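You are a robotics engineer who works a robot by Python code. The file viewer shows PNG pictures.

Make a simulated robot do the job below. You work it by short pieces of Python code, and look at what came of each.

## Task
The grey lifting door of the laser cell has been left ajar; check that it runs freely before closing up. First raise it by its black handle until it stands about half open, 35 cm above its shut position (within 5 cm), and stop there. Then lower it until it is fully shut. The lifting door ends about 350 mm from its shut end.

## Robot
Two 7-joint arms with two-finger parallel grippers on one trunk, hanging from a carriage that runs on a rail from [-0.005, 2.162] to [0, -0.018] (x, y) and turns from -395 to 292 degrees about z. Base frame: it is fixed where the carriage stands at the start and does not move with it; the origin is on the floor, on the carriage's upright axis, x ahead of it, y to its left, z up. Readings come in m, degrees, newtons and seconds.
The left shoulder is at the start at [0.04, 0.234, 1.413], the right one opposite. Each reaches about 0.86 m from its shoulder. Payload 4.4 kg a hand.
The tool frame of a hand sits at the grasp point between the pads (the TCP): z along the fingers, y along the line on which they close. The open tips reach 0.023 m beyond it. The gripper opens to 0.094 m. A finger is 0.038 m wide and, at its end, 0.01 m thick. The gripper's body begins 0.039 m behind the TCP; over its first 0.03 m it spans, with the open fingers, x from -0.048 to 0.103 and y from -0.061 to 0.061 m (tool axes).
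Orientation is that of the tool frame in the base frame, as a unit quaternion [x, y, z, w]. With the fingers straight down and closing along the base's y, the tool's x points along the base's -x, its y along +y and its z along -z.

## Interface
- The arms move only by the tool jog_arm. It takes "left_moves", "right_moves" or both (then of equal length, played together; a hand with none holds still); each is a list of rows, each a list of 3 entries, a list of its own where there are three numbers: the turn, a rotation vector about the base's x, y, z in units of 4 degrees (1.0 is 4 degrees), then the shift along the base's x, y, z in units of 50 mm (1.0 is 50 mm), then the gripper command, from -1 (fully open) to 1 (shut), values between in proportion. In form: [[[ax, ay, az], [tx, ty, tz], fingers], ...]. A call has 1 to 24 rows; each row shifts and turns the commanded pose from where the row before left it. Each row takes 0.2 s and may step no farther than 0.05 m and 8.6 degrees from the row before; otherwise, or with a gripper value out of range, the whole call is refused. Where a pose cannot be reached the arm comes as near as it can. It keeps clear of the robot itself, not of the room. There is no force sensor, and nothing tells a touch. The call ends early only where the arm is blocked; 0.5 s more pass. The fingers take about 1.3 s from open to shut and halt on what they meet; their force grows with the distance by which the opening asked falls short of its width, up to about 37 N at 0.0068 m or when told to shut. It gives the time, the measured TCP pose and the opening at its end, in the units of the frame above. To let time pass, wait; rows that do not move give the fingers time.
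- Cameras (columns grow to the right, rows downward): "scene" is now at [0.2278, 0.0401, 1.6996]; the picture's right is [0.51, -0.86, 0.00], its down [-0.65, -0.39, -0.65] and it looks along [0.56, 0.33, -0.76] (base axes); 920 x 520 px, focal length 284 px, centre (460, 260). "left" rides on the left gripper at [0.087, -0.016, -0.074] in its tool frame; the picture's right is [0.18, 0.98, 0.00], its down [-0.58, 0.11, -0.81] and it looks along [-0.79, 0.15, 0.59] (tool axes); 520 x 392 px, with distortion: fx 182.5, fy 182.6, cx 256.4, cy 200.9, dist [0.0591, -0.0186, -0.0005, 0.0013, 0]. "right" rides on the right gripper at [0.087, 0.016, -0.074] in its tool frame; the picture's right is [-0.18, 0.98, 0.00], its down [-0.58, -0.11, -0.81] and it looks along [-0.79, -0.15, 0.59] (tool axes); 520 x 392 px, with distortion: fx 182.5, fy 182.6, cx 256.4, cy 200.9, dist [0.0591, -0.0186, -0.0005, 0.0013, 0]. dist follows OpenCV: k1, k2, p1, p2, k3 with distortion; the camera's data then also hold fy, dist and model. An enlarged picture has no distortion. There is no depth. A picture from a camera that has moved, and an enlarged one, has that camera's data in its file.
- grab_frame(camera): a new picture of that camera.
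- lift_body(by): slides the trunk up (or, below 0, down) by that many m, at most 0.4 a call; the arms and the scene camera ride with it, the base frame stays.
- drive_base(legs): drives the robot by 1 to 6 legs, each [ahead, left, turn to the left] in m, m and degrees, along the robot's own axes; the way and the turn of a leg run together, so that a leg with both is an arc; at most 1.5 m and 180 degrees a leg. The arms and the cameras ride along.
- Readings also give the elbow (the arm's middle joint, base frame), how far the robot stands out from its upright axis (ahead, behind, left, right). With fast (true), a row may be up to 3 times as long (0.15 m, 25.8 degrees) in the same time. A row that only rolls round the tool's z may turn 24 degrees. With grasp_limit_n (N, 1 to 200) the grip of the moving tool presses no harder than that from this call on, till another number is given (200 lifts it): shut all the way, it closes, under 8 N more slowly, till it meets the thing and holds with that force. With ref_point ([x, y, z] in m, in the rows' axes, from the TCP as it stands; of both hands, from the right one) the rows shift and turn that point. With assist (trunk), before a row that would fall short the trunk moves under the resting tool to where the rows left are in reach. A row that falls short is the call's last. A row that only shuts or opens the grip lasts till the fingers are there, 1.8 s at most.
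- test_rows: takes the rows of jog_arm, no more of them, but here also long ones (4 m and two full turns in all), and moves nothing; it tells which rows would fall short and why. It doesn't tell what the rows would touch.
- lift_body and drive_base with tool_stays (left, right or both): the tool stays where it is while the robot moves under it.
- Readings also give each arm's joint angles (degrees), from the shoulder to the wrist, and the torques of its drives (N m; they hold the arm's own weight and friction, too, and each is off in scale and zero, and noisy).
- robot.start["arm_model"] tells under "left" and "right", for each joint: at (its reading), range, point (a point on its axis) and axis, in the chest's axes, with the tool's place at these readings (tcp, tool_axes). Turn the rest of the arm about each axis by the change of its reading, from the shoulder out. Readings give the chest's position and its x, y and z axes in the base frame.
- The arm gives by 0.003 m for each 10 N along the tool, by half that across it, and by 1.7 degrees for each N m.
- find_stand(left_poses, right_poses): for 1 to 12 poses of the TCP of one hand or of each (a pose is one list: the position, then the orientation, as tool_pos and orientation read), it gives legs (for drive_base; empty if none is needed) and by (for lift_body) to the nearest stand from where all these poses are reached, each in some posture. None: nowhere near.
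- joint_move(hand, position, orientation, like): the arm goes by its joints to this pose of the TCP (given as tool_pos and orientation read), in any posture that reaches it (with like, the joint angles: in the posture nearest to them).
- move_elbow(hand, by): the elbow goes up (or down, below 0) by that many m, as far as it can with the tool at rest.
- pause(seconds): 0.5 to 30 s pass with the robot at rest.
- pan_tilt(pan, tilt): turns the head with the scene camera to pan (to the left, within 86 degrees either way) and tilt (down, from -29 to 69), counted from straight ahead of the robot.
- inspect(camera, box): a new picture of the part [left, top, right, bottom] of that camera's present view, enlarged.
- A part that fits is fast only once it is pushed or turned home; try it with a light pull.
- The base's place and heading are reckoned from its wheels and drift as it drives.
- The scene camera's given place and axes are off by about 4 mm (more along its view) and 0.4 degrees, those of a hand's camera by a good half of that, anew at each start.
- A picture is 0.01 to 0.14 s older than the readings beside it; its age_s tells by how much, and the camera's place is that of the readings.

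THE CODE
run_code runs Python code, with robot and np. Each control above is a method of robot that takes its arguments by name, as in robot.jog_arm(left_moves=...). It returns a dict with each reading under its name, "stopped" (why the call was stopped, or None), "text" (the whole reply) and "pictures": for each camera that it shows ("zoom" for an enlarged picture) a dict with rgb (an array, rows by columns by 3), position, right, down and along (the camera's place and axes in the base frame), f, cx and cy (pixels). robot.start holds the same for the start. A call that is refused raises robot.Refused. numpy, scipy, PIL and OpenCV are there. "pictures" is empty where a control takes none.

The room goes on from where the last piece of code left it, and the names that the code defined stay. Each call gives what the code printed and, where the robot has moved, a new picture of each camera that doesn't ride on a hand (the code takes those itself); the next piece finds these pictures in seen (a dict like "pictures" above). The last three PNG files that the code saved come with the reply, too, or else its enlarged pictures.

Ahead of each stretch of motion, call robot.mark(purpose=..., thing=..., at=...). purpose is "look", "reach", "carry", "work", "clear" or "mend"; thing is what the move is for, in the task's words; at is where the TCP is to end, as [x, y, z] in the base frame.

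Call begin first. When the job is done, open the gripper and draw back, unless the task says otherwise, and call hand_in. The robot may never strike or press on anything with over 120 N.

Request:
begin()

```text
The code runs in /workdir/runs/start0.
t: 0.0
left_tool_pos: [0.4827, 0.3917, 1.4442]
left_orientation: [0.001, 1.0, -0.001, 0.001]
left_width: 0.0941
left_joint angles: [-29.1, 127.9, 35.2, 98.0, 122.2, -85.6, 27.6]
left_joint torques: [12.67, 6.82, 6.33, -1.97, 0.33, -0.11, 0.26]
left_elbow: [0.1832, 0.5193, 1.6142]
right_tool_pos: [0.5735, -0.1573, 1.4147]
right_orientation: [0.0, 1.0, 0.0, 0.0]
right_width: 0.0942
right_joint angles: [106.1, 30.7, -88.5, 83.8, -77.1, 101.0, -125.4]
right_joint torques: [14.8, -1.97, 10.68, -2.37, 0.04, 0.29, 0.19]
right_elbow: [0.3656, -0.3991, 1.5056]
trunk travel left (down, up): [-0.55, 0.22]
robot x, y, heading: [-0.0005, 0.0018, -0.2]
stands out: [0.627, 0.094, 0.602, 0.47]
chest position: [0.0001, -0.0007, 1.4127]
chest axes: [[1.0, 0.0, 0.0], [0.0, 1.0, 0.0], [0.0, 0.0, 1.0]]
head pan, tilt: [30.7, 49.4]
at 0 s; pictures: scene
```

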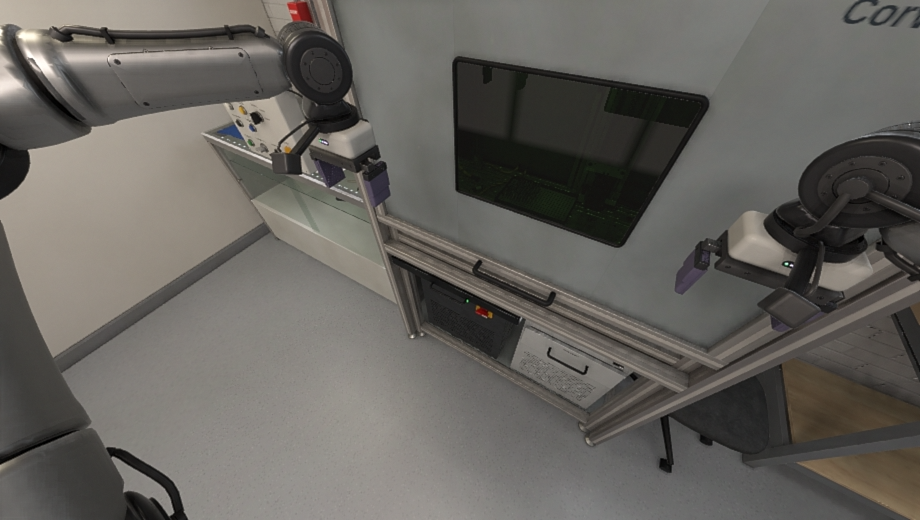

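```python
from PIL import Image
import json
print(robot.start.keys())
print(robot.start['arm_model'])
P={}
for c in ['scene','left','right']:
    r=robot.grab_frame(camera=c)
    p=r['pictures'][c]; P[c]=p
    print(c,{k:v for k,v in p.items() if k!='rgb'})
    Image.fromarray(p['rgb']).resize((p['rgb'].shape[1]*2,p['rgb'].shape[0]*2),Image.LANCZOS).save(f'{c}0.png')
```

```text
dict_keys(['stopped', 'text', 't', 'left_tool_pos', 'left_orientation', 'left_width', 'left_joint angles', 'left_joint torques', 'left_elbow', 'right_tool_pos', 'right_orientation', 'right_width', 'right_joint angles', 'right_joint torques', 'right_elbow', 'trunk travel left (down, up)', 'robot x, y, heading', 'stands out', 'chest position', 'chest axes', 'head pan, tilt', 'pictures', 'arm_model'])
{'left': {'at': [-29.15, 127.95, 35.16, 98.04, 122.23, -85.56, 27.57], 'range': [[-66.0, 170.0], [-23.0, 147.0], [-147.0, 147.0], [2.0, 144.0], [-164.0, 164.0], [-115.0, 115.0], [-172.0, 172.0]], 'point': [[0.04, 0.1614, 0.0], [0.04, 0.2344, 0.0], [0.0737, 0.3229, 0.0604], [0.1814, 0.5186, 0.2011], [0.2869, 0.4934, 0.2097], [0.4826, 0.3914, 0.1928], [0.4826, 0.3914, 0.1378]], 'axis': [[0.0, -1.0, 0.0], [0.8734, 0.0, -0.4871], [-0.2995, -0.7886, -0.5371], [0.1889, 0.5028, -0.8435], [-0.8841, 0.4609, 0.0767], [-0.4623, -0.8867, 0.0002], [-0.0006, 0.0005, 1.0]], 'slides': [False, False, False, False, False, False, False], 'tcp': [0.4827, 0.3913, 0.0308], 'tool_axes': [[-1.0, -0.0006, -0.0006], [-0.0006, 1.0, -0.0005], [0.0006, -0.0005, -1.0]]}, 'right': {'at': [106.12, 30.68, -88.48, 83.84, -77.09, 101.02, -125.38], 'range': [[-66.0, 170.0], [-23.0, 147.0], [-147.0, 147.0], [2.0, 144.0], [-164.0, 164.0], [-115.0, 115.0], [-172.0, 172.0]], 'point': [[0.04, -0.1614, 0.0], [0.04, -0.2343, 0.0], [0.1328, -0.2917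, 0.0268], [0.3645, -0.3986, 0.0947], [0.4478, -0.334, 0.1215], [0.5736, -0.1569, 0.1639], [0.5737, -0.1569, 0.1089]], 'axis': [[0.0, -1.0, 0.0], [0.2777, 0.0, -0.9607], [0.8262, -0.5103, 0.2388], [-0.2905, -0.0228, 0.9566], [0.5686, 0.8, 0.1917], [-0.8151, 0.5793, -0.0002], [0.0005, 0.0005, -1.0]], 'slides': [False, False, False, False, False, False, False], 'tcp': [0.5737, -0.1568, 0.0019], 'tool_axes': [[-1.0, 0.0004, -0.0005], [0.0004, 1.0, 0.0005], [0.0005, 0.0005, -1.0]]}}
scene {'position': array([0.2278, 0.0401, 1.6996]), 'right': array([ 0.5098, -0.8603,  0.    ]), 'down': array([-0.6529, -0.3869, -0.6512]), 'along': array([ 0.5602,  0.332 , -0.7589]), 'f': 283.5, 'cx': 460.0, 'cy': 260.0, 'age_s': 0.028}
left {'position': array([0.3966, 0.3756, 1.5167]), 'right': array([-0.1859,  0.9826,  0.001 ]), 'down': array([0.5821, 0.1093, 0.8058]), 'along': array([ 0.7917,  0.1504, -0.5922]), 'f': 182.5, 'cx': 256.4, 'cy': 200.9, 'fy': 182.6, 'dist': array([ 0.0591, -0.0186, -0.0005,  0.0013,  0.    ]), 'model': 'radial', 'age_s': 0.032}
right {'position': array([ 0.4874, -0.1381,  1.4897]), 'right': array([1.840e-01, 9.829e-01, 3.000e-04]), 'down': array([ 0.5811, -0.1091,  0.8065]), 'along': array([ 0.7928, -0.1482, -0.5913]), 'f': 182.5, 'cx': 256.4, 'cy': 200.9, 'fy': 182.6, 'dist': array([ 0.0591, -0.0186, -0.0005,  0.0013,  0.    ]), 'model': 'radial', 'age_s': 0.021}
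at 0 s; pictures: scene0.png, left0.png, right0.png
```

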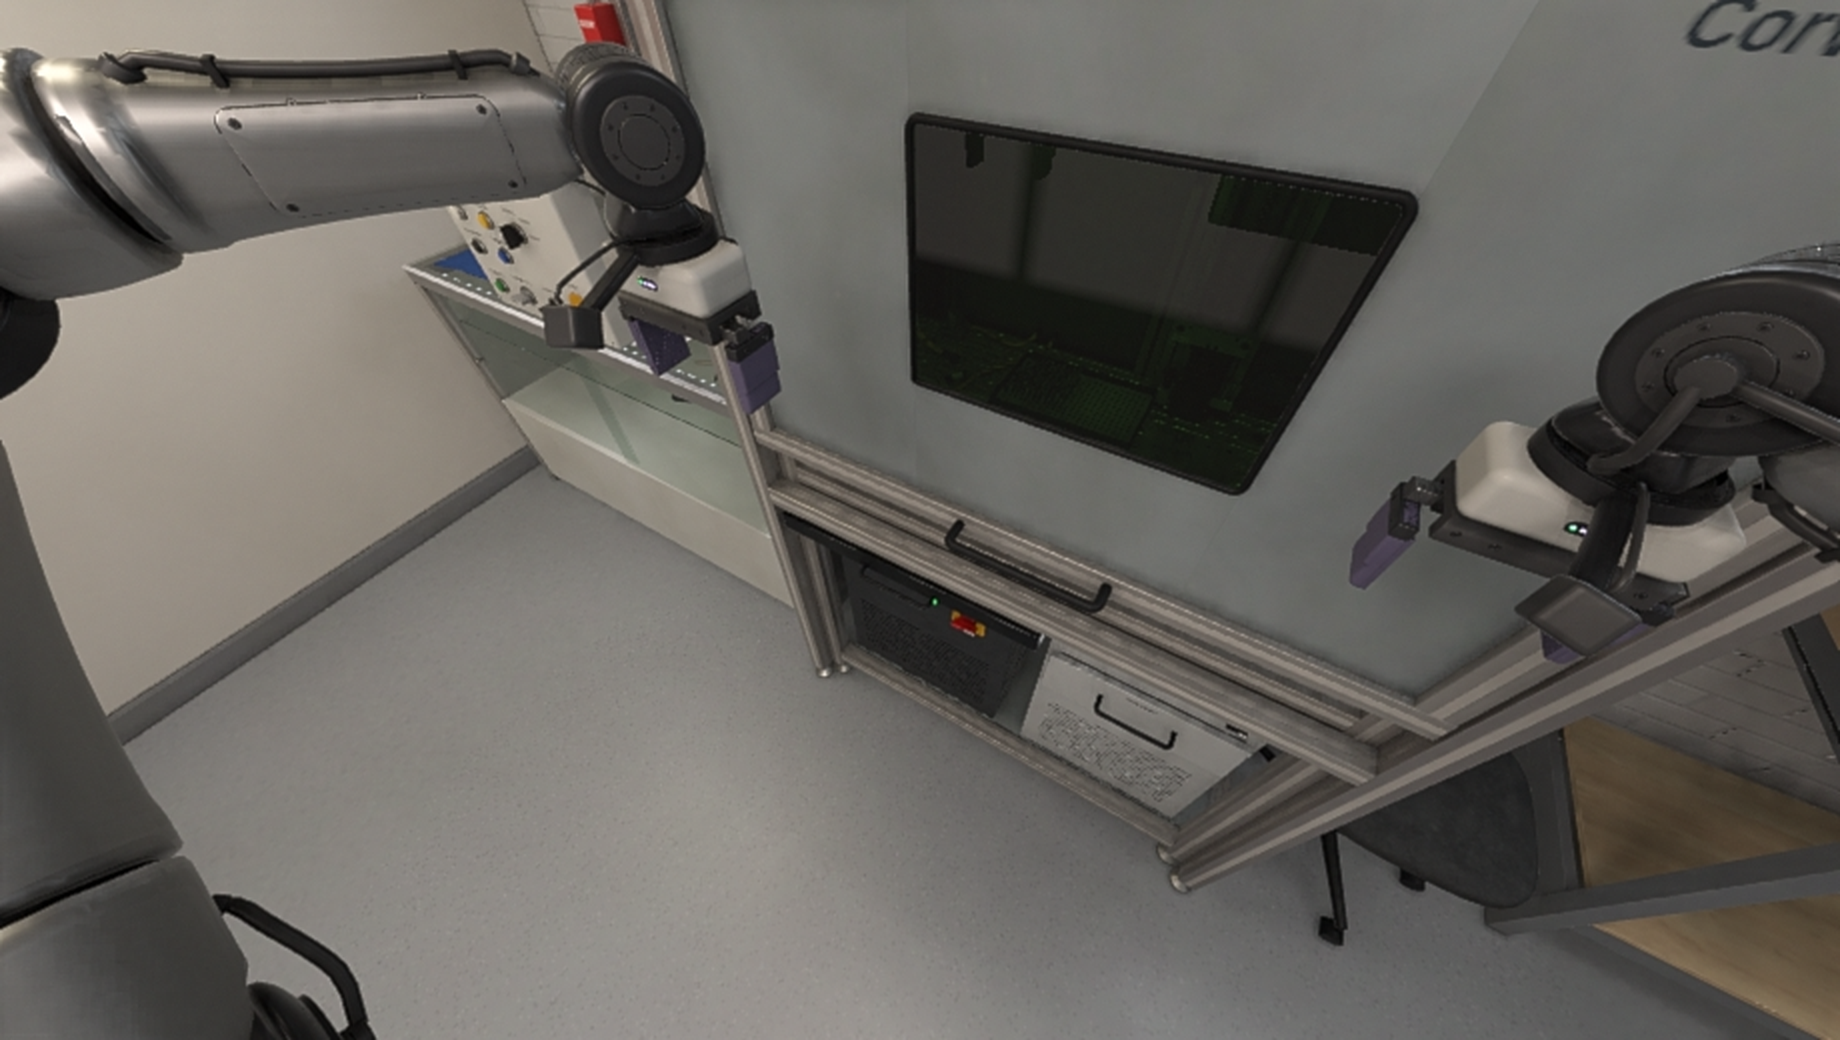

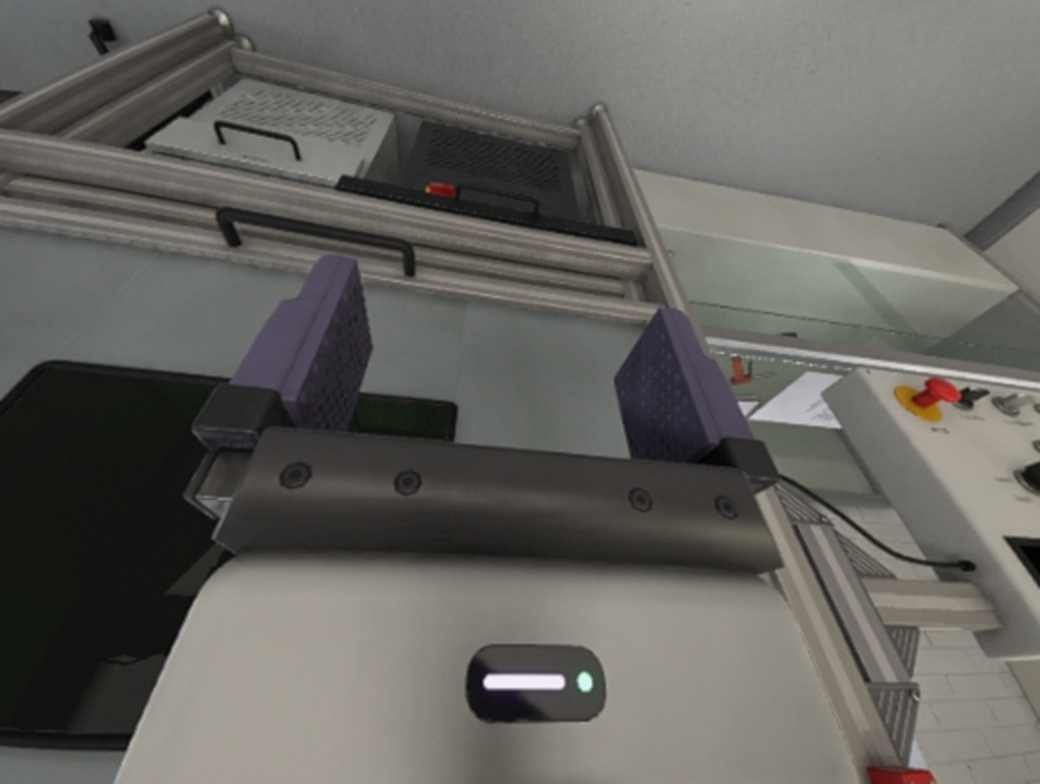

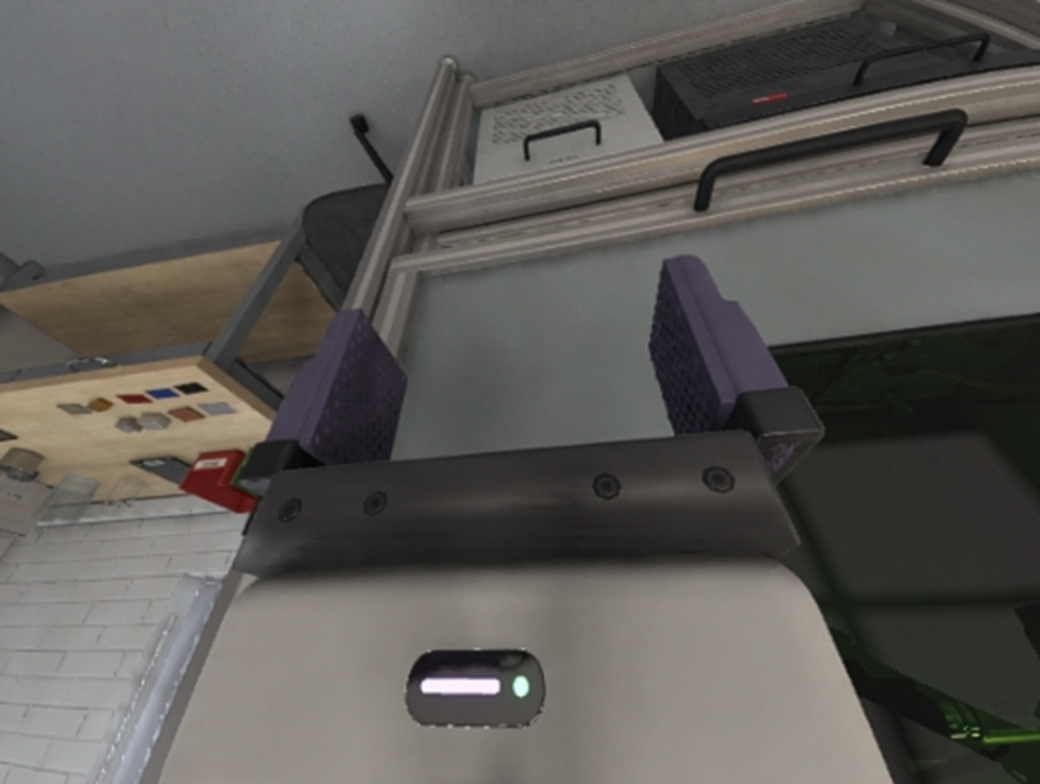

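```python
Z={}
def zoom(cam,box,name):
    r=robot.inspect(camera=cam,box=box)
    p=r['pictures']['zoom']; Z[name]=p
    Image.fromarray(p['rgb']).save(name+'.png')
    print(name,p['rgb'].shape,{k:v for k,v in p.items() if k!='rgb'})
    return p
zoom('scene',[455,240,575,330],'zs')
zoom('left',[95,80,225,160],'zl')
zoom('right',[335,35,495,125],'zr')
```

```text
zs (520, 920, 3) {'position': array([0.2278, 0.0401, 1.6996]), 'right': array([ 0.5098, -0.8603,  0.    ]), 'down': array([-0.6529, -0.3869, -0.6512]), 'along': array([ 0.5602,  0.332 , -0.7589]), 'f': 1638.2, 'cx': 142.2, 'cy': 115.6, 'age_s': 0.028}
zl (392, 520, 3) {'position': array([0.3966, 0.3756, 1.5167]), 'right': array([-0.1859,  0.9826,  0.001 ]), 'down': array([0.5821, 0.1093, 0.8058]), 'along': array([ 0.7917,  0.1504, -0.5922]), 'f': 754.8, 'cx': 647.3, 'cy': 521.6, 'age_s': 0.032}
zr (392, 520, 3) {'position': array([ 0.4874, -0.1381,  1.4897]), 'right': array([1.840e-01, 9.829e-01, 3.000e-04]), 'down': array([ 0.5811, -0.1091,  0.8065]), 'along': array([ 0.7928, -0.1482, -0.5913]), 'f': 618.6, 'cx': -255.3, 'cy': 587.8, 'age_s': 0.021}
at 0 s; pictures: zs.png, zl.png, zr.png
```

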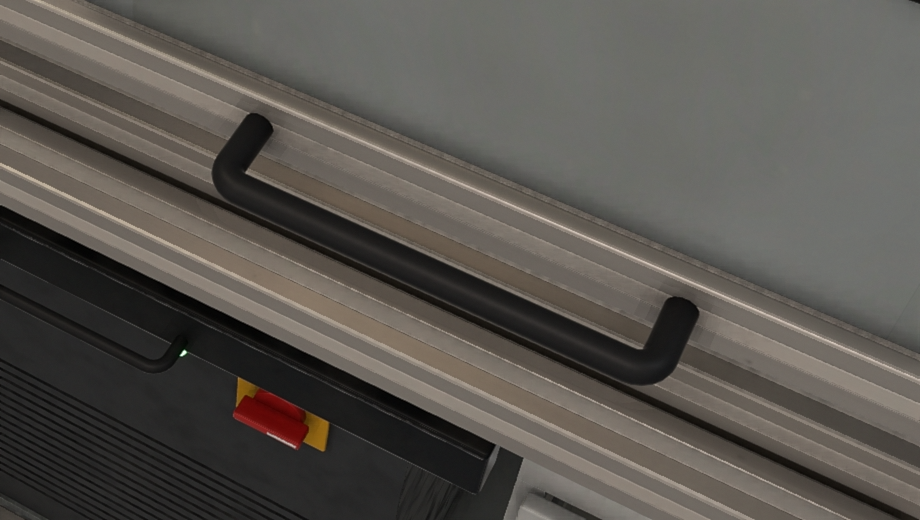

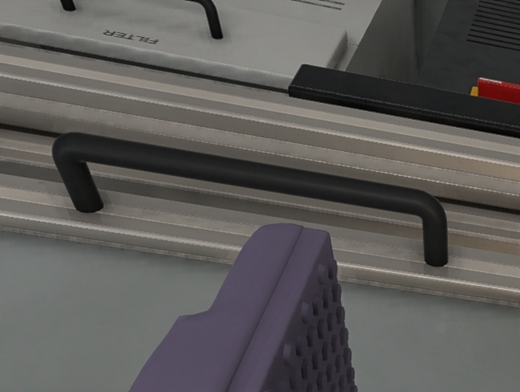

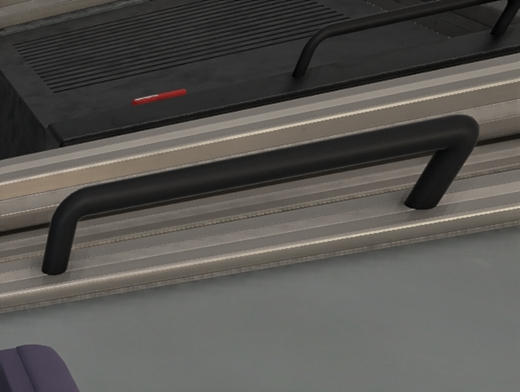

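```python
import cv2
def ray(p,u,v):
    if 'dist' in p and p.get('dist') is not None:
        K=np.array([[p['f'],0,p['cx']],[0,p.get('fy',p['f']),p['cy']],[0,0,1]])
        x,y=cv2.undistortPoints(np.array([[[u,v]]],float),K,np.array(p['dist']))[0,0]
    else:
        x=(u-p['cx'])/p['f']; y=(v-p['cy'])/p['f']
    d=np.array(p['along'])+x*np.array(p['right'])+y*np.array(p['down'])
    return np.array(p['position']),d/np.linalg.norm(d)
def tri(obs):
    A=np.zeros((3,3));b=np.zeros(3);R=[]
    for p,u,v in obs:
        o,d=ray(p,u,v);M=np.eye(3)-np.outer(d,d);A+=M;b+=M@o;R.append((o,d,M))
    X=np.linalg.solve(A,b)
    return X,[round(float(np.linalg.norm(M@(X-o))),4) for o,d,M in R]
def proj(p,X):
    X=np.atleast_2d(X)-np.array(p['position'])
    c=np.stack([X@p['right'],X@p['down'],X@p['along']],1)
    if 'dist' in p and p.get('dist') is not None:
        K=np.array([[p['f'],0,p['cx']],[0,p.get('fy',p['f']),p['cy']],[0,0,1]])
        return cv2.projectPoints(c,np.zeros(3),np.zeros(3),K,np.array(p['dist']))[0][:,0]
    return np.stack([p['cx']+p['f']*c[:,0]/c[:,2],p['cy']+p['f']*c[:,1]/c[:,2]],1)
def onplane(p,u,v,n,k):
    o,d=ray(p,u,v);n=np.array(n,float);t=(k-n@o)/(n@d);return o+t*d
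np.set_printoptions(precision=4,suppress=True)
print('footL',tri([(Z['zs'],259,125),(Z['zl'],436,259),(Z['zr'],421,201)]))
print('footR',tri([(Z['zs'],682,309),(Z['zl'],89,204),(Z['zr'],54,268)]))
print('cornL',tri([(Z['zs'],222,184),(Z['zl'],434,202),(Z['zr'],470,126)]))
print('cornR',tri([(Z['zs'],653,374),(Z['zl'],62,144),(Z['zr'],66,203)]))
zoom('scene',[350,190,450,280],'zsl')
zoom('scene',[630,320,760,410],'zsr')
zoom('right',[170,80,250,160],'zrr')
```

```text
footL (array([0.7557, 0.2821, 1.0241]), [0.0043, 0.0029, 0.0021])
footR (array([0.7576, 0.045 , 1.0226]), [0.0033, 0.0017, 0.0019])
cornL (array([0.7108, 0.2816, 1.0235]), [0.0058, 0.0028, 0.0034])
cornR (array([0.7138, 0.0445, 1.0223]), [0.0027, 0.0025, 0.0017])
zsl (520, 920, 3) {'position': array([0.2278, 0.0401, 1.6996]), 'right': array([ 0.5098, -0.8603,  0.    ]), 'down': array([-0.6529, -0.3869, -0.6512]), 'along': array([ 0.5602,  0.332 , -0.7589]), 'f': 1638.2, 'cx': 806.7, 'cy': 404.4, 'age_s': 0.028}
zsr (520, 920, 3) {'position': array([0.2278, 0.0401, 1.6996]), 'right': array([ 0.5098, -0.8603,  0.    ]), 'down': array([-0.6529, -0.3869, -0.6512]), 'along': array([ 0.5602,  0.332 , -0.7589]), 'f': 1638.2, 'cx': -897.8, 'cy': -346.7, 'age_s': 0.028}
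zrr (392, 520, 3) {'position': array([ 0.4874, -0.1381,  1.4897]), 'right': array([0.184 , 0.9829, 0.0003]), 'down': array([ 0.5811, -0.1091,  0.8065]), 'along': array([ 0.7928, -0.1482, -0.5913]), 'f': 917.7, 'cx': 490.4, 'cy': 594.2, 'age_s': 0.021}
at 0 s; pictures: zsl.png, zsr.png, zrr.png
```

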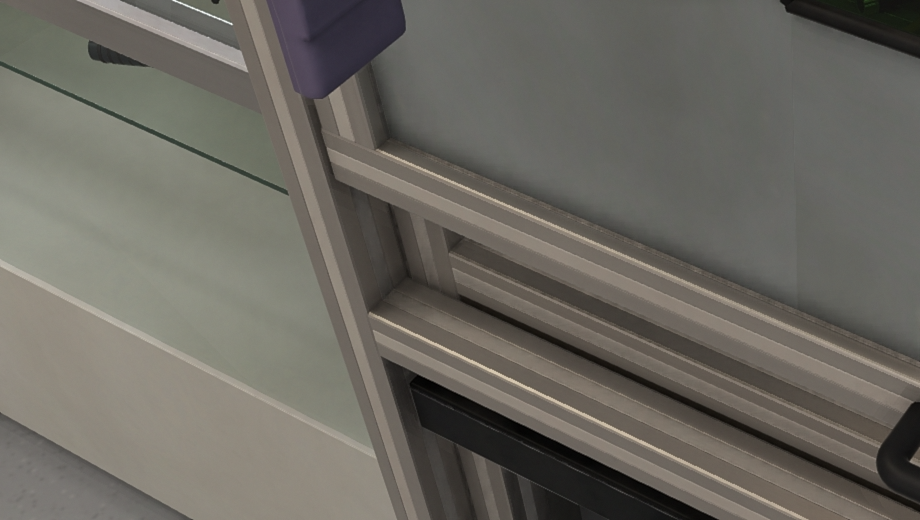

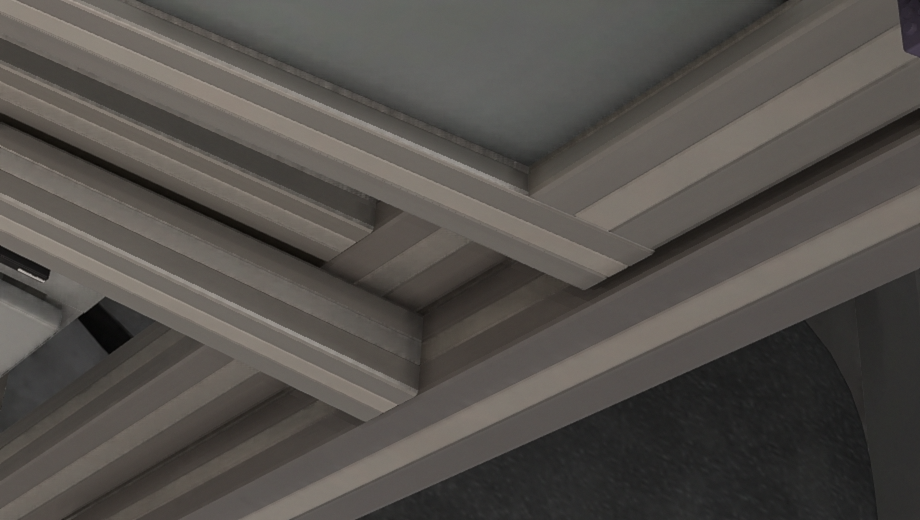

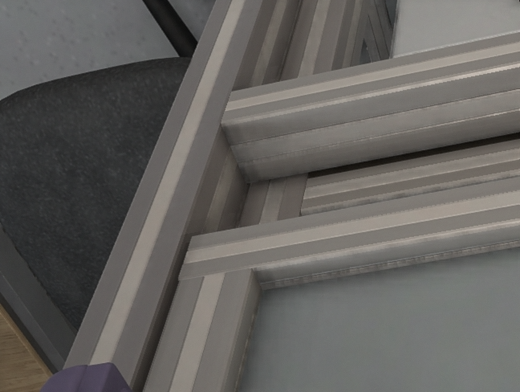

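```python
for n,a,b in [('door bot',(586,290),(191,236)),('door top',(655,251),(180,279)),('sill top front',(417,393),(223,123)),('sill bot front',(364,422),(232,91)),('sill top back',(424,314),(250,183)),('door inner',(530,193),(252,268))]:
    print(n,tri([(Z['zsr'],*a),(Z['zrr'],*b)]))
zoom('left',[290,105,360,175],'zll')
zoom('scene',[365,205,425,265],'zsl2')
```

```text
door bot (array([ 0.7593, -0.3703,  1.0008]), [0.0024, 0.0024])
door top (array([ 0.7587, -0.3681,  1.0441]), [0.0029, 0.0029])
sill top front (array([ 0.7493, -0.3676,  0.8883]), [0.0035, 0.0035])
sill bot front (array([ 0.7506, -0.3699,  0.8414]), [0.0033, 0.0033])
sill top back (array([ 0.7853, -0.3627,  0.8989]), [0.0041, 0.0041])
door inner (array([ 0.7561, -0.3224,  1.0496]), [0.0019, 0.0019])
zll (392, 520, 3) {'position': array([0.3966, 0.3756, 1.5167]), 'right': array([-0.1859,  0.9826,  0.001 ]), 'down': array([0.5821, 0.1093, 0.8058]), 'along': array([ 0.7917,  0.1504, -0.5922]), 'f': 1038.2, 'cx': -122.9, 'cy': 535.7, 'age_s': 0.032}
zsl2 (520, 920, 3) {'position': array([0.2278, 0.0401, 1.6996]), 'right': array([ 0.5098, -0.8603,  0.    ]), 'down': array([-0.6529, -0.3869, -0.6512]), 'along': array([ 0.5602,  0.332 , -0.7589]), 'f': 2457.3, 'cx': 1023.3, 'cy': 476.7, 'age_s': 0.028}
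at 0 s; pictures: zll.png, zsl2.png
```

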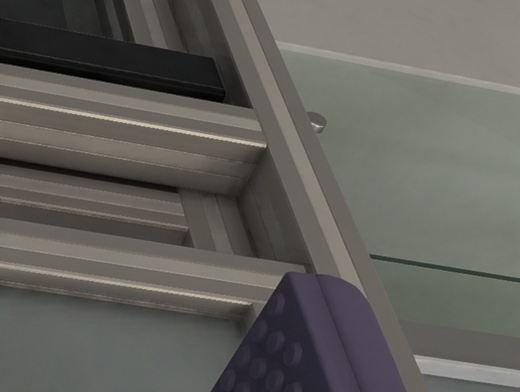

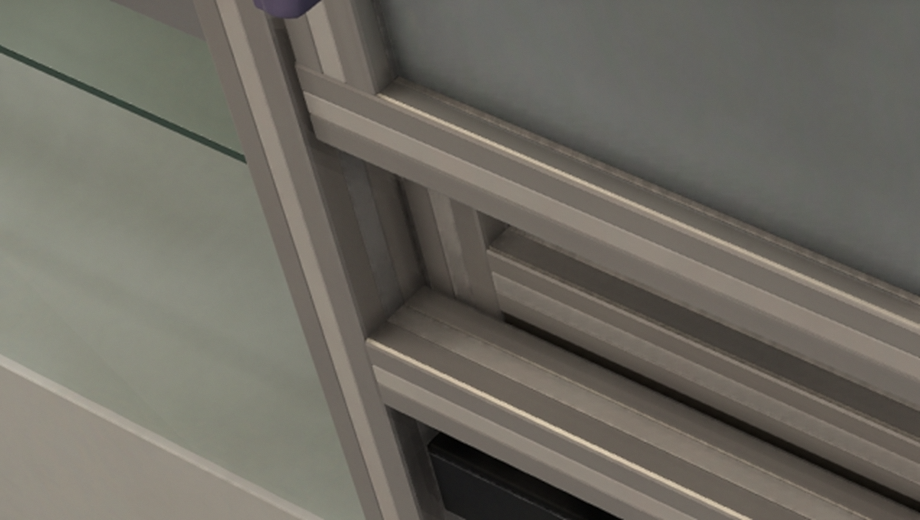

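```python
for n,a,b in [('door bot L',(317,141),(305,260)),('sill top front L',(367,341),(267,146)),('sill bot',(387,405),(250,107)),('black strip top front',(428,447),(224,88)),('door inner',(380,95),(251,303))]:
    print(n,tri([(Z['zsl2'],*a),(Z['zll'],*b)]))
print('strip right end top front',tri([(Z['zs'],487,459),(Z['zl'],290,88),(Z['zr'],62,140)]))
print('strip right end bot front',tri([(Z['zs'],478,491),(Z['zl'],303,66),(Z['zr'],50,124)]))
print('estop',tri([(P['scene'],288,149),(P['left'],459,201)]))
print(robot.find_stand(left_poses=[[0.712,0.163,z,0.5,0.5,0.5,0.5] for z in (0.9,1.02,1.27)]))
from scipy.spatial.transform import Rotation as Rot
def Rtool(pitch,side):
    p=np.radians(pitch); z=np.array([np.cos(p),0,-np.sin(p)]); x=np.array([0,side,0.]); y=np.cross(z,x)
    return Rot.from_matrix(np.stack([x,y,z],1))
for pitch in (0,20):
  for side in (1,-1):
    q=list(Rtool(pitch,side).as_quat())
    r=robot.find_stand(left_poses=[[0.712,0.163,z]+q for z in (0.9,1.02,1.27)])
    print(pitch,side,np.round(q,3),r['text'] if isinstance(r,dict) and 'text' in r else r)
zoom('scene',[190,60,400,230],'zpanel')
```

```text
door bot L (array([0.7863, 0.7418, 0.956 ]), [0.0003, 0.0003])
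sill top front L (array([0.7853, 0.7457, 0.8249]), [0.0007, 0.0007])
sill bot (array([0.777 , 0.7353, 0.791 ]), [0.0, 0.0])
black strip top front (array([0.7852, 0.7249, 0.7561]), [0.001, 0.001])
door inner (array([0.7881, 0.6931, 1.0048]), [0.0019, 0.0019])
strip right end top front (array([0.7651, 0.1158, 0.7959]), [0.0054, 0.0042, 0.0036])
strip right end bot front (array([0.7649, 0.1159, 0.7543]), [0.0061, 0.0038, 0.004])
estop (array([1.2039, 1.985 , 0.7223]), [0.0045, 0.0045])
{'stopped': None, 'text': 'legs: []\nby: -0.3', 'legs': [], 'by': -0.3, 'pictures': {}}
0 1 [0.5 0.5 0.5 0.5] legs: []
by: -0.3
0 -1 [ 0.5 -0.5  0.5 -0.5] legs: []
by: -0.3
20 1 [0.579 0.579 0.406 0.406] legs: []
by: -0.3
20 -1 [ 0.579 -0.579  0.406 -0.406] legs: []
by: -0.3
zpanel (520, 920, 3) {'position': array([0.2278, 0.0401, 1.6996]), 'right': array([ 0.5098, -0.8603,  0.    ]), 'down': array([-0.6529, -0.3869, -0.6512]), 'along': array([ 0.5602,  0.332 , -0.7589]), 'f': 867.3, 'cx': 964.7, 'cy': 611.8, 'age_s': 0.028}
at 0 s; pictures: scene, zpanel.png
```

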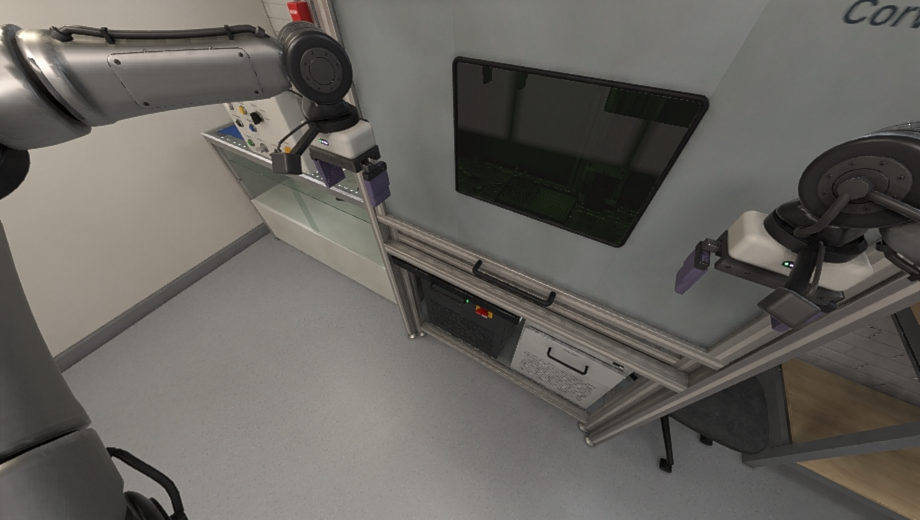

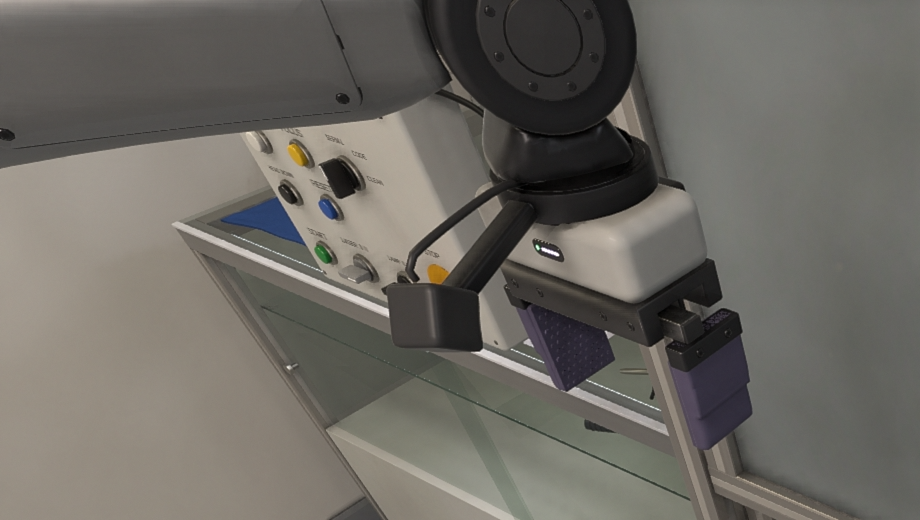

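```python
for n,a,b,x in [('door bot L',(317,141),(305,260),0.755),('sill top front L',(367,341),(267,146),0.747),('sill bot',(387,405),(250,107),0.747)]:
    print(n,onplane(Z['zsl2'],*a,[1,0,0],x),onplane(Z['zll'],*b,[1,0,0],x))
for n,a,b,x in [('door bot R',(586,290),(191,236),0.758),('sill top front R',(417,393),(223,123),0.75),('sill bot',(364,422),(232,91),0.75)]:
    print(n,onplane(Z['zsr'],*a,[1,0,0],x),onplane(Z['zrr'],*b,[1,0,0],x))
AM=robot.start['arm_model']
def fk(hand,q):
    m=AM[hand];R=np.eye(3);t=np.zeros(3);pts=[]
    for i in range(7):
        a=np.array(m['axis'][i]);p=np.array(m['point'][i])
        pts.append(R@p+t)
        Ri=Rot.from_rotvec(a/np.linalg.norm(a)*np.radians(q[i]-m['at'][i])).as_matrix()
        t=R@(p-Ri@p)+t;R=R@Ri
    return R@np.array(m['tcp'])+t, R@np.array(m['tool_axes']).T, pts
from scipy.optimize import least_squares
def ik(hand,pos,R,q0,chest):
    rg=np.array(AM[hand]['range'])
    def f(q):
        p,Rq,_=fk(hand,q)
        return np.r_[(p+chest-pos)*100,Rot.from_matrix(Rq@R.as_matrix().T).as_rotvec()*30,(q-q0)*0.002]
    s=least_squares(f,np.clip(q0,rg[:,0]+1,rg[:,1]-1),bounds=(rg[:,0],rg[:,1]))
    return s.x,np.linalg.norm(s.fun[:6])
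from scipy.spatial.transform import Slerp
p0=np.array(robot.start['left_tool_pos']);R0=Rot.from_quat(robot.start['left_orientation'])
for dz in (-0.2,-0.3):
 chest=np.array([0,0,1.4127+dz])
 for pitch in (0,15):
  for side in (1,-1):
    q=np.array(AM['left']['at']);R1=Rtool(pitch,side);sl=Slerp([0,1],Rot.concatenate([R0,R1]))
    a=p0+[0,0,dz];b=np.array([0.63,0.163,1.023]);mx=0
    for s in np.linspace(0,1,15):
        q,e=ik('left',a+(b-a)*s,sl(s),q,chest);mx=max(mx,e)
    print(dz,pitch,side,'pre',np.round(q),round(mx,3),fk('left',q)[2][3]+chest)
    for z in (1.023,1.26,0.905):
        q,e=ik('left',np.array([0.712,0.163,z]),R1,q,chest);print('    ',z,np.round(q),round(e,3),fk('left',q)[2][3]+chest)
```

```text
door bot L [0.755  0.7028 0.9972] [0.755  0.7122 1.0015]
sill top front L [0.747  0.6981 0.8838] [0.747  0.7086 0.8942]
sill bot [0.747  0.6972 0.8407] [0.747  0.7069 0.8481]
door bot R [ 0.758  -0.3723  1.0011] [ 0.758  -0.3661  1.005 ]
sill top front R [ 0.75   -0.3726  0.8845] [ 0.75   -0.3636  0.8907]
sill bot [ 0.75   -0.3736  0.8398] [ 0.75   -0.3651  0.8471]
-0.2 0 1 pre [-66. 147.  34. 116. -11. -71.  48.] 7.763 [0.3461 0.4238 1.3206]
     1.023 [-66. 147.  36. 105. -10. -58.  48.] 10.736 [0.3463 0.423  1.3213]
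     1.26 [-66. 147.  63.  96.   9. -57.  17.] 0.465 [0.3465 0.4149 1.3337]
     0.905 [-66. 147.  27. 107. -15. -57.  56.] 18.518 [0.3453 0.4263 1.3183]
-0.2 0 -1 pre [-66. 135.  56. 113.  24. -51. 172.] 19.959 [0.3072 0.4789 1.3128]
     1.023 [-66. 147.  52.  93.  35. -39. 172.] 19.926 [0.347  0.4176 1.3285]
     1.26 [-66. 145.  72.  93.  27. -53. 172.] 7.014 [0.3392 0.4257 1.3355]
     0.905 [-66. 147.  44.  93.  39. -31. 172.] 26.866 [0.3468 0.4203 1.3245]
-0.2 15 1 pre [-66. 147.  38. 114.   3. -61.  40.] 5.418 [0.3465 0.4222 1.3222]
     1.023 [-66. 147.  39. 103.   5. -48.  38.] 8.725 [0.3466 0.4217 1.3228]
     1.26 [-66. 147.  69.  93.  32. -54.  -1.] 0.151 [0.346  0.4138 1.3367]
     0.905 [-66. 147.  30. 106.  -4. -46.  49.] 16.223 [0.3457 0.4253 1.3191]
-0.2 15 -1 pre [-66. 140.  54. 107.  38. -47. 172.] 15.137 [0.3253 0.4543 1.3197]
     1.023 [-66. 147.  50.  92.  44. -36. 172.] 14.628 [0.347  0.4183 1.3273]
     1.26 [-66. 147.  71.  92.  38. -54. 172.] 1.926 [0.3453 0.4144 1.3376]
     0.905 [-66. 147.  41.  93.  47. -28. 172.] 21.789 [0.3467 0.4212 1.3234]
-0.3 0 1 pre [-66. 147.  45. 115.  -4. -73.  38.] 1.918 [0.3469 0.4199 1.225 ]
     1.023 [-66. 147.  45. 102.  -4. -59.  38.] 5.272 [0.3469 0.4196 1.2254]
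     1.26 [-63. 147.  74.  91.  21. -55.   1.] 0.002 [0.3393 0.4131 1.253 ]
     0.905 [-66. 147.  34. 106. -11. -58.  49.] 11.844 [0.3462 0.4236 1.2208]
-0.3 0 -1 pre [-66. 135.  65. 114.  24. -57. 172.] 14.386 [0.3064 0.4781 1.2168]
     1.023 [-66. 145.  61.  94.  31. -46. 172.] 14.385 [0.3412 0.4259 1.2302]
     1.26 [-66. 146.  80.  90.  25. -55. 172.] 1.7 [0.3423 0.4166 1.2416]
     0.905 [-66. 147.  51.  93.  35. -38. 172.] 20.949 [0.347  0.418  1.2278]
-0.3 15 1 pre [-66. 147.  50. 113.  14. -65.  27.] 0.081 [0.347  0.4182 1.2275]
     1.023 [-66. 147.  50. 100.  15. -50.  24.] 3.759 [0.347  0.4182 1.2275]
     1.26 [-66. 147.  84.  87.  43. -59. -19.] 0.464 [0.3437 0.4122 1.2443]
     0.905 [-66. 147.  38. 104.   3. -48.  40.] 9.772 [0.3465 0.4223 1.2221]
-0.3 15 -1 pre [-66. 138.  64. 110.  36. -55. 172.] 9.796 [0.3183 0.4622 1.2215]
     1.023 [-66. 147.  59.  92.  41. -44. 172.] 9.083 [0.3468 0.416  1.2314]
     1.26 [-66. 147.  84.  87.  43. -59. 161.] 0.466 [0.3437 0.4122 1.2443]
     0.905 [-66. 147.  48.  92.  44. -35. 172.] 15.673 [0.347  0.4187 1.2267]
at 0 s; pictures: none, as the robot has not moved
```

```python
def seg(pa,Ra,pb,Rb,g,n=None,step=0.04,astep=7.5):
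    d=np.array(pb)-np.array(pa);rv=np.degrees((Rb*Ra.inv()).as_rotvec())
    if n is None: n=max(1,int(np.ceil(max(np.linalg.norm(d)/step,np.linalg.norm(rv)/astep))))
    return [[list(map(float,rv/n/4)),list(map(float,d/n/0.05)),float(g)] for _ in range(n)]
for hand in ('left','right'):
  p0=np.array(robot.start[hand+'_tool_pos']);R0=Rot.from_quat(robot.start[hand+'_orientation'])
  for dz in (-0.3,):
   for pitch in (0,20):
    for side in (1,-1):
      R1=Rtool(pitch,side);o=np.array([0,0,-dz])
      pre=np.array([0.63,0.163,1.023])+o;G=np.array([0.712,0.163,1.023])+o
      rows=seg(p0,R0,pre,R1,-1,n=1)+seg(pre,R1,G,R1,-1,n=1)+seg(G,R1,G+[0,0,0.24],R1,-1,n=1)+seg(G+[0,0,0.24],R1,G+[0,0,-0.12],R1,-1,n=1)
      r=robot.test_rows(**{hand+'_moves':rows})
      print(hand,dz,pitch,side,r['text'],'\n')
```

```text
left -0.3 0 1 left hand would fall short: row 1, 2, 3, 4 (row 1: joint 1, 2 at its end (1 is at the shoulder); short by 0.024 m and 10.0 degrees; another posture of the arm reaches the last pose; with assist the robot looks for a place from which the rows are in reach) 

left -0.3 0 -1 left hand would fall short: row 1, 2, 3, 4 (row 1: joint 1, 7 at its end (1 is at the shoulder); short by 0.07 m and 29.0 degrees; another posture of the arm reaches the last pose; with assist the robot looks for a place from which the rows are in reach) 

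left -0.3 20 1 left hand would fall short: row 2, 3, 4 (row 2: joint 1, 2 at its end (1 is at the shoulder); short by 0.07 m and 0.0 degrees; another posture of the arm reaches the last pose; with assist the robot looks for a place from which the rows are in reach) 

left -0.3 20 -1 left hand would fall short: row 1, 2, 3, 4 (row 1: joint 1, 7 at its end (1 is at the shoulder); short by 0.044 m and 16.0 degrees; another posture of the arm reaches the last pose; with assist the robot looks for a place from which the rows are in reach) 

right -0.3 0 1 right hand would fall short: row 4 (row 4: joint 2, 5 at its end (1 is at the shoulder); short by 0.012 m and 0.0 degrees; another posture of the arm reaches the last pose; with assist the robot looks for a place from which the rows are in reach) 

right -0.3 0 -1 right hand would fall short: row 4 (row 4: joint 2, 5 at its end (1 is at the shoulder); short by 0.012 m and 0.0 degrees; another posture of the arm reaches the last pose; with assist the robot looks for a place from which the rows are in reach) 

right -0.3 20 1 every row is in reach 

right -0.3 20 -1 right hand would fall short: row 3, 4 (row 3: joint 2, 7 at its end (1 is at the shoulder); short by 0.132 m and 0.0 degrees; another posture of the arm reaches the last pose; with assist the robot looks for a place from which the rows are in reach)
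at 0 s; pictures: scene
```

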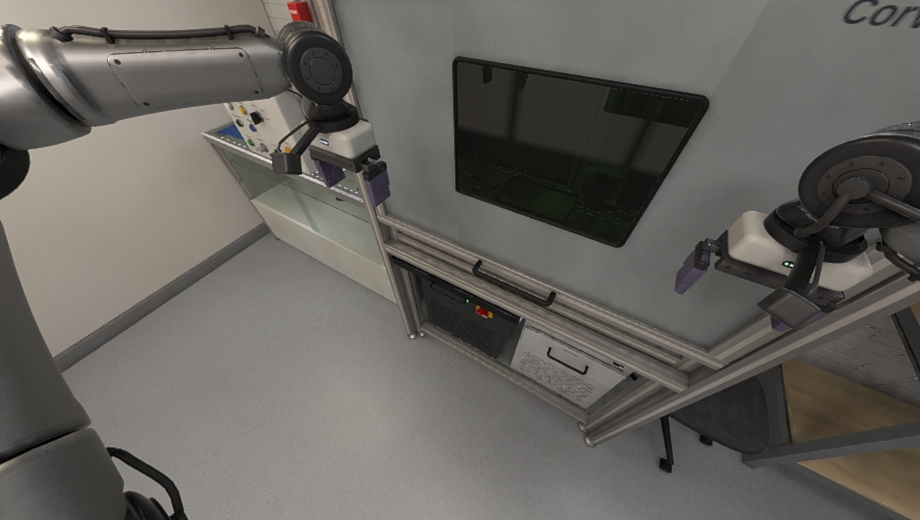

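```python
def ikm(hand,pos,R,q0,chest,hd):
    rg=np.array(AM[hand]['range']);Rc=Rot.from_euler('z',hd,degrees=True).as_matrix()
    mid=rg.mean(1);half=(rg[:,1]-rg[:,0])/2
    def f(q):
        p,Rq,_=fk(hand,q)
        return np.r_[(Rc@p+chest-pos)*100,Rot.from_matrix(Rc@Rq@R.as_matrix().T).as_rotvec()*30,(q-q0)*0.002,0.02*((q-mid)/half)**4]
    s=least_squares(f,np.clip(q0,rg[:,0]+1,rg[:,1]-1),bounds=(rg[:,0],rg[:,1]))
    return s.x,np.linalg.norm(s.fun[:6]),Rc@fk(hand,s.x)[2][3]+chest
for dy,hd,dz,pitch in [(0,0,-0.3,15),(0,0,-0.35,0),(0.2,0,-0.3,0),(0.2,0,-0.25,10),(0,20,-0.3,0),(0,20,-0.25,10),(0.12,10,-0.28,0)]:
    chest=np.array([0,dy,1.4127+dz]);Rc=Rot.from_euler('z',hd,degrees=True)
    a=Rc.apply(np.array(AM['right']['tcp']))+chest;R0=Rc*Rot.from_quat(robot.start['right_orientation'])
    q=np.array(AM['right']['at']);R1=Rtool(pitch,1);sl=Slerp([0,1],Rot.concatenate([R0,R1]))
    b=np.array([0.63,0.163,1.023]);mx=0
    for s in np.linspace(0,1,15):
        q,e,el=ikm('right',a+(b-a)*s,sl(s),q,chest,hd);mx=max(mx,e)
    print(dy,hd,dz,pitch,'pre',np.round(q),round(mx,3),el)
    for z in (1.023,1.26,1.05,0.905):
        q,e,el=ikm('right',np.array([0.712,0.163,z]),R1,q,chest,hd);print('    ',z,np.round(q),round(e,3),el)
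print('panel',tri([(Z['zpanel'],506,350),(P['left'],412,197)]),tri([(Z['zpanel'],441,279),(P['left'],459,201)]),tri([(Z['zpanel'],363,268),(P['left'],503,201)]))
for x in (0.5,0.6,0.7): print(onplane(P['left'],428,184,[1,0,0],x),onplane(P['left'],497,328,[1,0,0],x))
```

```text
0 0 -0.3 15 pre [  90.   -8.  -98.   76. -164.   82.    6.] 0.0 [ 0.4072 -0.1544  1.108 ]
     1.023 [  89.  -13.  -98.   54. -163.   66.    1.] 0.001 [ 0.3983 -0.1213  1.1031]
     1.26 [ 108.  -17.  -85.   41. -145.   66.  -22.] 0.001 [ 0.3712 -0.0957  1.2239]
     1.05 [  91.  -12.  -96.   55. -161.   66.   -1.] 0.001 [ 0.399  -0.1232  1.1163]
     0.905 [  82.  -18. -114.   45. -164.   59.   15.] 0.001 [ 0.3836 -0.094   1.0536]
0 0 -0.35 0 pre [ 103.  -11. -113.   78. -164.   83.   21.] 0.001 [ 0.3966 -0.1373  1.1312]
     1.023 [  99.  -15. -115.   56. -164.   66.   19.] 0.001 [ 0.3924 -0.1111  1.1065]
     1.26 [ 116.  -17. -102.   42. -145.   58.   -7.] 0.001 [ 0.3569 -0.0963  1.2103]
     1.05 [ 101.  -14. -112.   57. -163.   66.   16.] 0.001 [ 0.392  -0.1151  1.1185]
     0.905 [  91.  -21. -131.   48. -164.   64.   32.] 0.001 [ 0.3816 -0.0783  1.0478]
0.2 0 -0.3 0 pre [ 120.    1. -145.  104. -164.   79.   56.] 0.784 [ 0.3775 -0.0213  1.2776]
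     1.023 [ 115.   -1. -147.   86. -164.   66.   53.] 0.284 [ 0.3898 -0.0115  1.2484]
     1.26 [ 137.    3. -141.   83. -144.   48.   34.] 0.001 [ 0.3134 -0.0338  1.3706]
     1.05 [ 117.    1. -145.   87. -164.   65.   50.] 0.001 [ 0.3849 -0.0237  1.2618]
     0.905 [ 101.   -4. -147.   77. -164.   70.   53.] 3.16 [0.4103 0.0103 1.1594]
0.2 0 -0.25 10 pre [ 111.    8. -136.  103. -164.   76.   44.] 0.007 [ 0.3977 -0.0651  1.274 ]
     1.023 [ 107.    6. -136.   85. -164.   62.   40.] 0.0 [ 0.4053 -0.0512  1.2496]
     1.26 [ 128.   10. -129.   84. -139.   52.   18.] 0.001 [ 0.3445 -0.0722  1.3797]
     1.05 [ 108.    8. -133.   86. -163.   62.   36.] 0.001 [ 0.4018 -0.0629  1.2604]
     0.905 [  97.   -3. -147.   74. -164.   62.   51.] 1.493 [0.4136 0.0021 1.1813]
0 20 -0.3 0 pre [ 103.   11. -123.   96. -164.   97.   31.] 0.001 [ 0.4772 -0.1221  1.183 ]
     1.023 [ 103.   10. -126.   80. -164.   82.   30.] 0.0 [ 0.477  -0.1165  1.1764]
     1.26 [ 121.   12. -116.   77. -148.   75.    9.] 0.0 [ 0.4408 -0.1434  1.2942]
     1.05 [ 105.   11. -124.   81. -163.   82.   28.] 0.0 [ 0.4758 -0.1229  1.1905]
     0.905 [  94.    2. -138.   71. -164.   81.   44.] 0.0 [ 0.4689 -0.0726  1.1168]
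0 20 -0.25 10 pre [  95.   14. -115.   94. -164.   94.   25.] 0.001 [ 0.4866 -0.1368  1.1808]
     1.023 [  94.   13. -116.   79. -164.   80.   22.] 0.0 [ 0.4858 -0.1318  1.1761]
     1.26 [ 113.   15. -106.   78. -147.   79.    2.] 0.0 [ 0.4637 -0.1516  1.2988]
     1.05 [  96.   14. -114.   80. -162.   80.   20.] 0.0 [ 0.486  -0.1368  1.1906]
     0.905 [  88.    5. -130.   68. -164.   75.   37.] 0.001 [ 0.4725 -0.0877  1.1274]
0.12 10 -0.28 0 pre [ 111.    8. -136.  104. -164.   90.   45.] 0.007 [ 0.4368 -0.0733  1.247 ]
     1.023 [ 109.    6. -140.   87. -164.   75.   45.] 0.0 [ 0.4392 -0.0604  1.2346]
     1.26 [ 131.   11. -132.   86. -146.   63.   25.] 0.0 [ 0.3796 -0.0978  1.3597]
     1.05 [ 111.    8. -138.   88. -163.   75.   42.] 0.0 [ 0.4363 -0.0712  1.248 ]
     0.905 [  98.   -1. -147.   77. -164.   77.   53.] 1.422 [ 0.4451 -0.0175  1.1565]
panel (array([0.4446, 0.4453, 1.4599]), [0.0106, 0.0106]) (array([0.8232, 1.227 , 1.0953]), [0.0014, 0.0014]) (array([0.6412, 1.0007, 1.2554]), [0.0005, 0.0005])
[0.5    0.5617 1.3969] [0.5    0.5351 1.5108]
[0.6    0.7417 1.281 ] [0.6    0.6894 1.5051]
[0.7    0.9216 1.1651] [0.7    0.8437 1.4994]
at 0 s; pictures: none, as the robot has not moved
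```

```python
for dy,hd,dz,pitch,gy in [(0,0,-0.3,20,0.163),(0,0,-0.33,22,0.15),(0,0,-0.33,25,0.14),(0.1,0,-0.3,22,0.163),(0,12,-0.3,22,0.163),(0,15,-0.3,20,0.163)]:
    chest=np.array([0,dy,1.4127+dz]);Rc=Rot.from_euler('z',hd,degrees=True)
    a=Rc.apply(np.array(AM['right']['tcp']))+chest;R0=Rc*Rot.from_quat(robot.start['right_orientation'])
    q=np.array(AM['right']['at']);R1=Rtool(pitch,1);sl=Slerp([0,1],Rot.concatenate([R0,R1]))
    zt=R1.apply([0,0,1]);G=np.array([0.712,gy,1.023]);b=G-0.08*zt;mx=0
    for s in np.linspace(0,1,15):
        q,e,el=ikm('right',a+(b-a)*s,sl(s),q,chest,hd);mx=max(mx,e)
    print(dy,hd,dz,pitch,gy,'pre',np.round(q),round(mx,3),el)
    for z in (1.023,1.27,1.05,0.90):
        q,e,el=ikm('right',np.array([0.712,gy,z]),R1,q,chest,hd);print('    ',z,np.round(q),round(e,3),el)
    T=lambda X:Rc.inv().apply(X-chest)+[0,0,1.4127]
    R1c=Rc.inv()*R1;p0=np.array(robot.start['right_tool_pos']);R00=Rot.from_quat(robot.start['right_orientation'])
    W=[T(b),T(G+[0.01,0,0]),T(G+[0.01,0,0.26]),T(G+[0.01,0,-0.135]),T(G+[0,0,-0.115]-0.12*zt)]
    rows=seg(p0,R00,W[0],R1c,-1,n=1)
    for i in range(4): rows+=seg(W[i],R1c,W[i+1],R1c,-1,n=1)
    print('   ',robot.test_rows(right_moves=rows)['text'])
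```

```text
0 0 -0.3 20 0.163 pre [  92.   -8.  -94.   74. -157.   81.    1.] 0.0 [ 0.407  -0.1541  1.1252]
     1.023 [  89.  -13.  -96.   53. -157.   65.   -4.] 0.001 [ 0.398  -0.12    1.1056]
     1.27 [ 109.  -20.  -81.   34. -140.   66.  -29.] 0.001 [ 0.3613 -0.0793  1.2309]
     1.05 [  91.  -13.  -93.   53. -156.   67.   -6.] 0.001 [ 0.3984 -0.1213  1.1172]
     0.9 [  80.  -17. -105.   44. -164.   59.    6.] 0.0 [ 0.3832 -0.0984  1.0417]
    every row is in reach
0 0 -0.33 22 0.15 pre [  97.   -6.  -94.   76. -151.   81.   -1.] 0.0 [ 0.4075 -0.167   1.1234]
     1.023 [  93.  -11.  -96.   56. -151.   67.   -6.] 0.001 [ 0.4021 -0.135   1.0994]
     1.27 [ 113.  -20.  -80.   29. -134.   66.  -35.] 0.002 [ 0.3516 -0.0745  1.2193]
     1.05 [  94.  -11.  -92.   56. -151.   68.   -9.] 0.001 [ 0.4016 -0.1352  1.1083]
     0.9 [  82.  -12. -100.   51. -162.   62.    2.] 0.0 [ 0.3947 -0.1233  1.0266]
    right hand would fall short: row 3 (row 3: joint 2 at its end (1 is at the shoulder); short by 0.012 m and 0.0 degrees; another posture of the arm reaches the last pose; with assist the robot looks for a place from which the rows are in reach)
0 0 -0.33 25 0.14 pre [  98.   -4.  -94.   77. -146.   80.   -2.] 0.0 [ 0.4079 -0.1758  1.1327]
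     1.023 [  94.   -9.  -96.   57. -147.   67.   -8.] 0.001 [ 0.4042 -0.1444  1.1055]
     1.27 [ 113.  -19.  -81.   29. -130.   67.  -37.] 0.002 [ 0.3527 -0.0806  1.2237]
     1.05 [  95.   -9.  -92.   57. -147.   68.  -11.] 0.001 [ 0.4036 -0.1444  1.1134]
     0.9 [  83.  -11. -100.   53. -158.   62.   -0.] 0.0 [ 0.3987 -0.1344  1.0315]
    right hand would fall short: row 3 (row 3: joint 2 at its end (1 is at the shoulder); short by 0.012 m and 0.0 degrees; another posture of the arm reaches the last pose; with assist the robot looks for a place from which the rows are in reach)
0.1 0 -0.3 22 0.163 pre [  91.    8.  -91.   91. -157.   83.   -2.] 0.0 [ 0.4152 -0.1559  1.1182]
     1.023 [  89.    4.  -93.   73. -158.   69.   -5.] 0.0 [ 0.4157 -0.1291  1.102 ]
     1.27 [ 108.   -1.  -80.   60. -139.   73.  -27.] 0.001 [ 0.3952 -0.1001  1.2306]
     1.05 [  90.    4.  -90.   73. -157.   71.   -8.] 0.0 [ 0.4158 -0.1297  1.1116]
     0.9 [  83.    1. -106.   67. -164.   63.    9.] 0.001 [ 0.4112 -0.1103  1.0586]
    every row is in reach
0 12 -0.3 22 0.163 pre [  93.    8.  -94.   86. -155.   89.    3.] 0.0 [ 0.4587 -0.1624  1.1301]
     1.023 [  90.    5.  -96.   70. -156.   76.   -0.] 0.0 [ 0.456  -0.1452  1.1121]
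     1.27 [ 109.    1.  -84.   56. -140.   78.  -22.] 0.001 [ 0.4277 -0.1206  1.2379]
     1.05 [  92.    5.  -94.   70. -155.   77.   -3.] 0.0 [ 0.456  -0.1462  1.124 ]
     0.9 [  81.    3. -103.   64. -164.   70.    9.] 0.0 [ 0.447  -0.1303  1.0487]
    every row is in reach
0 15 -0.3 20 0.163 pre [  92.   12.  -93.   90. -158.   92.    4.] 0.0 [ 0.4713 -0.1634  1.1226]
     1.023 [  90.   10.  -95.   74. -159.   78.    1.] 0.0 [ 0.4692 -0.1499  1.1078]
     1.27 [ 108.    6.  -84.   62. -143.   81.  -20.] 0.001 [ 0.4441 -0.1291  1.2344]
     1.05 [  91.   10.  -94.   74. -158.   79.   -1.] 0.0 [ 0.4694 -0.151   1.1205]
     0.9 [  83.    6. -107.   68. -164.   72.   14.] 0.0 [ 0.4615 -0.1311  1.0596]
    every row is in reach
at 0 s; pictures: scene
```

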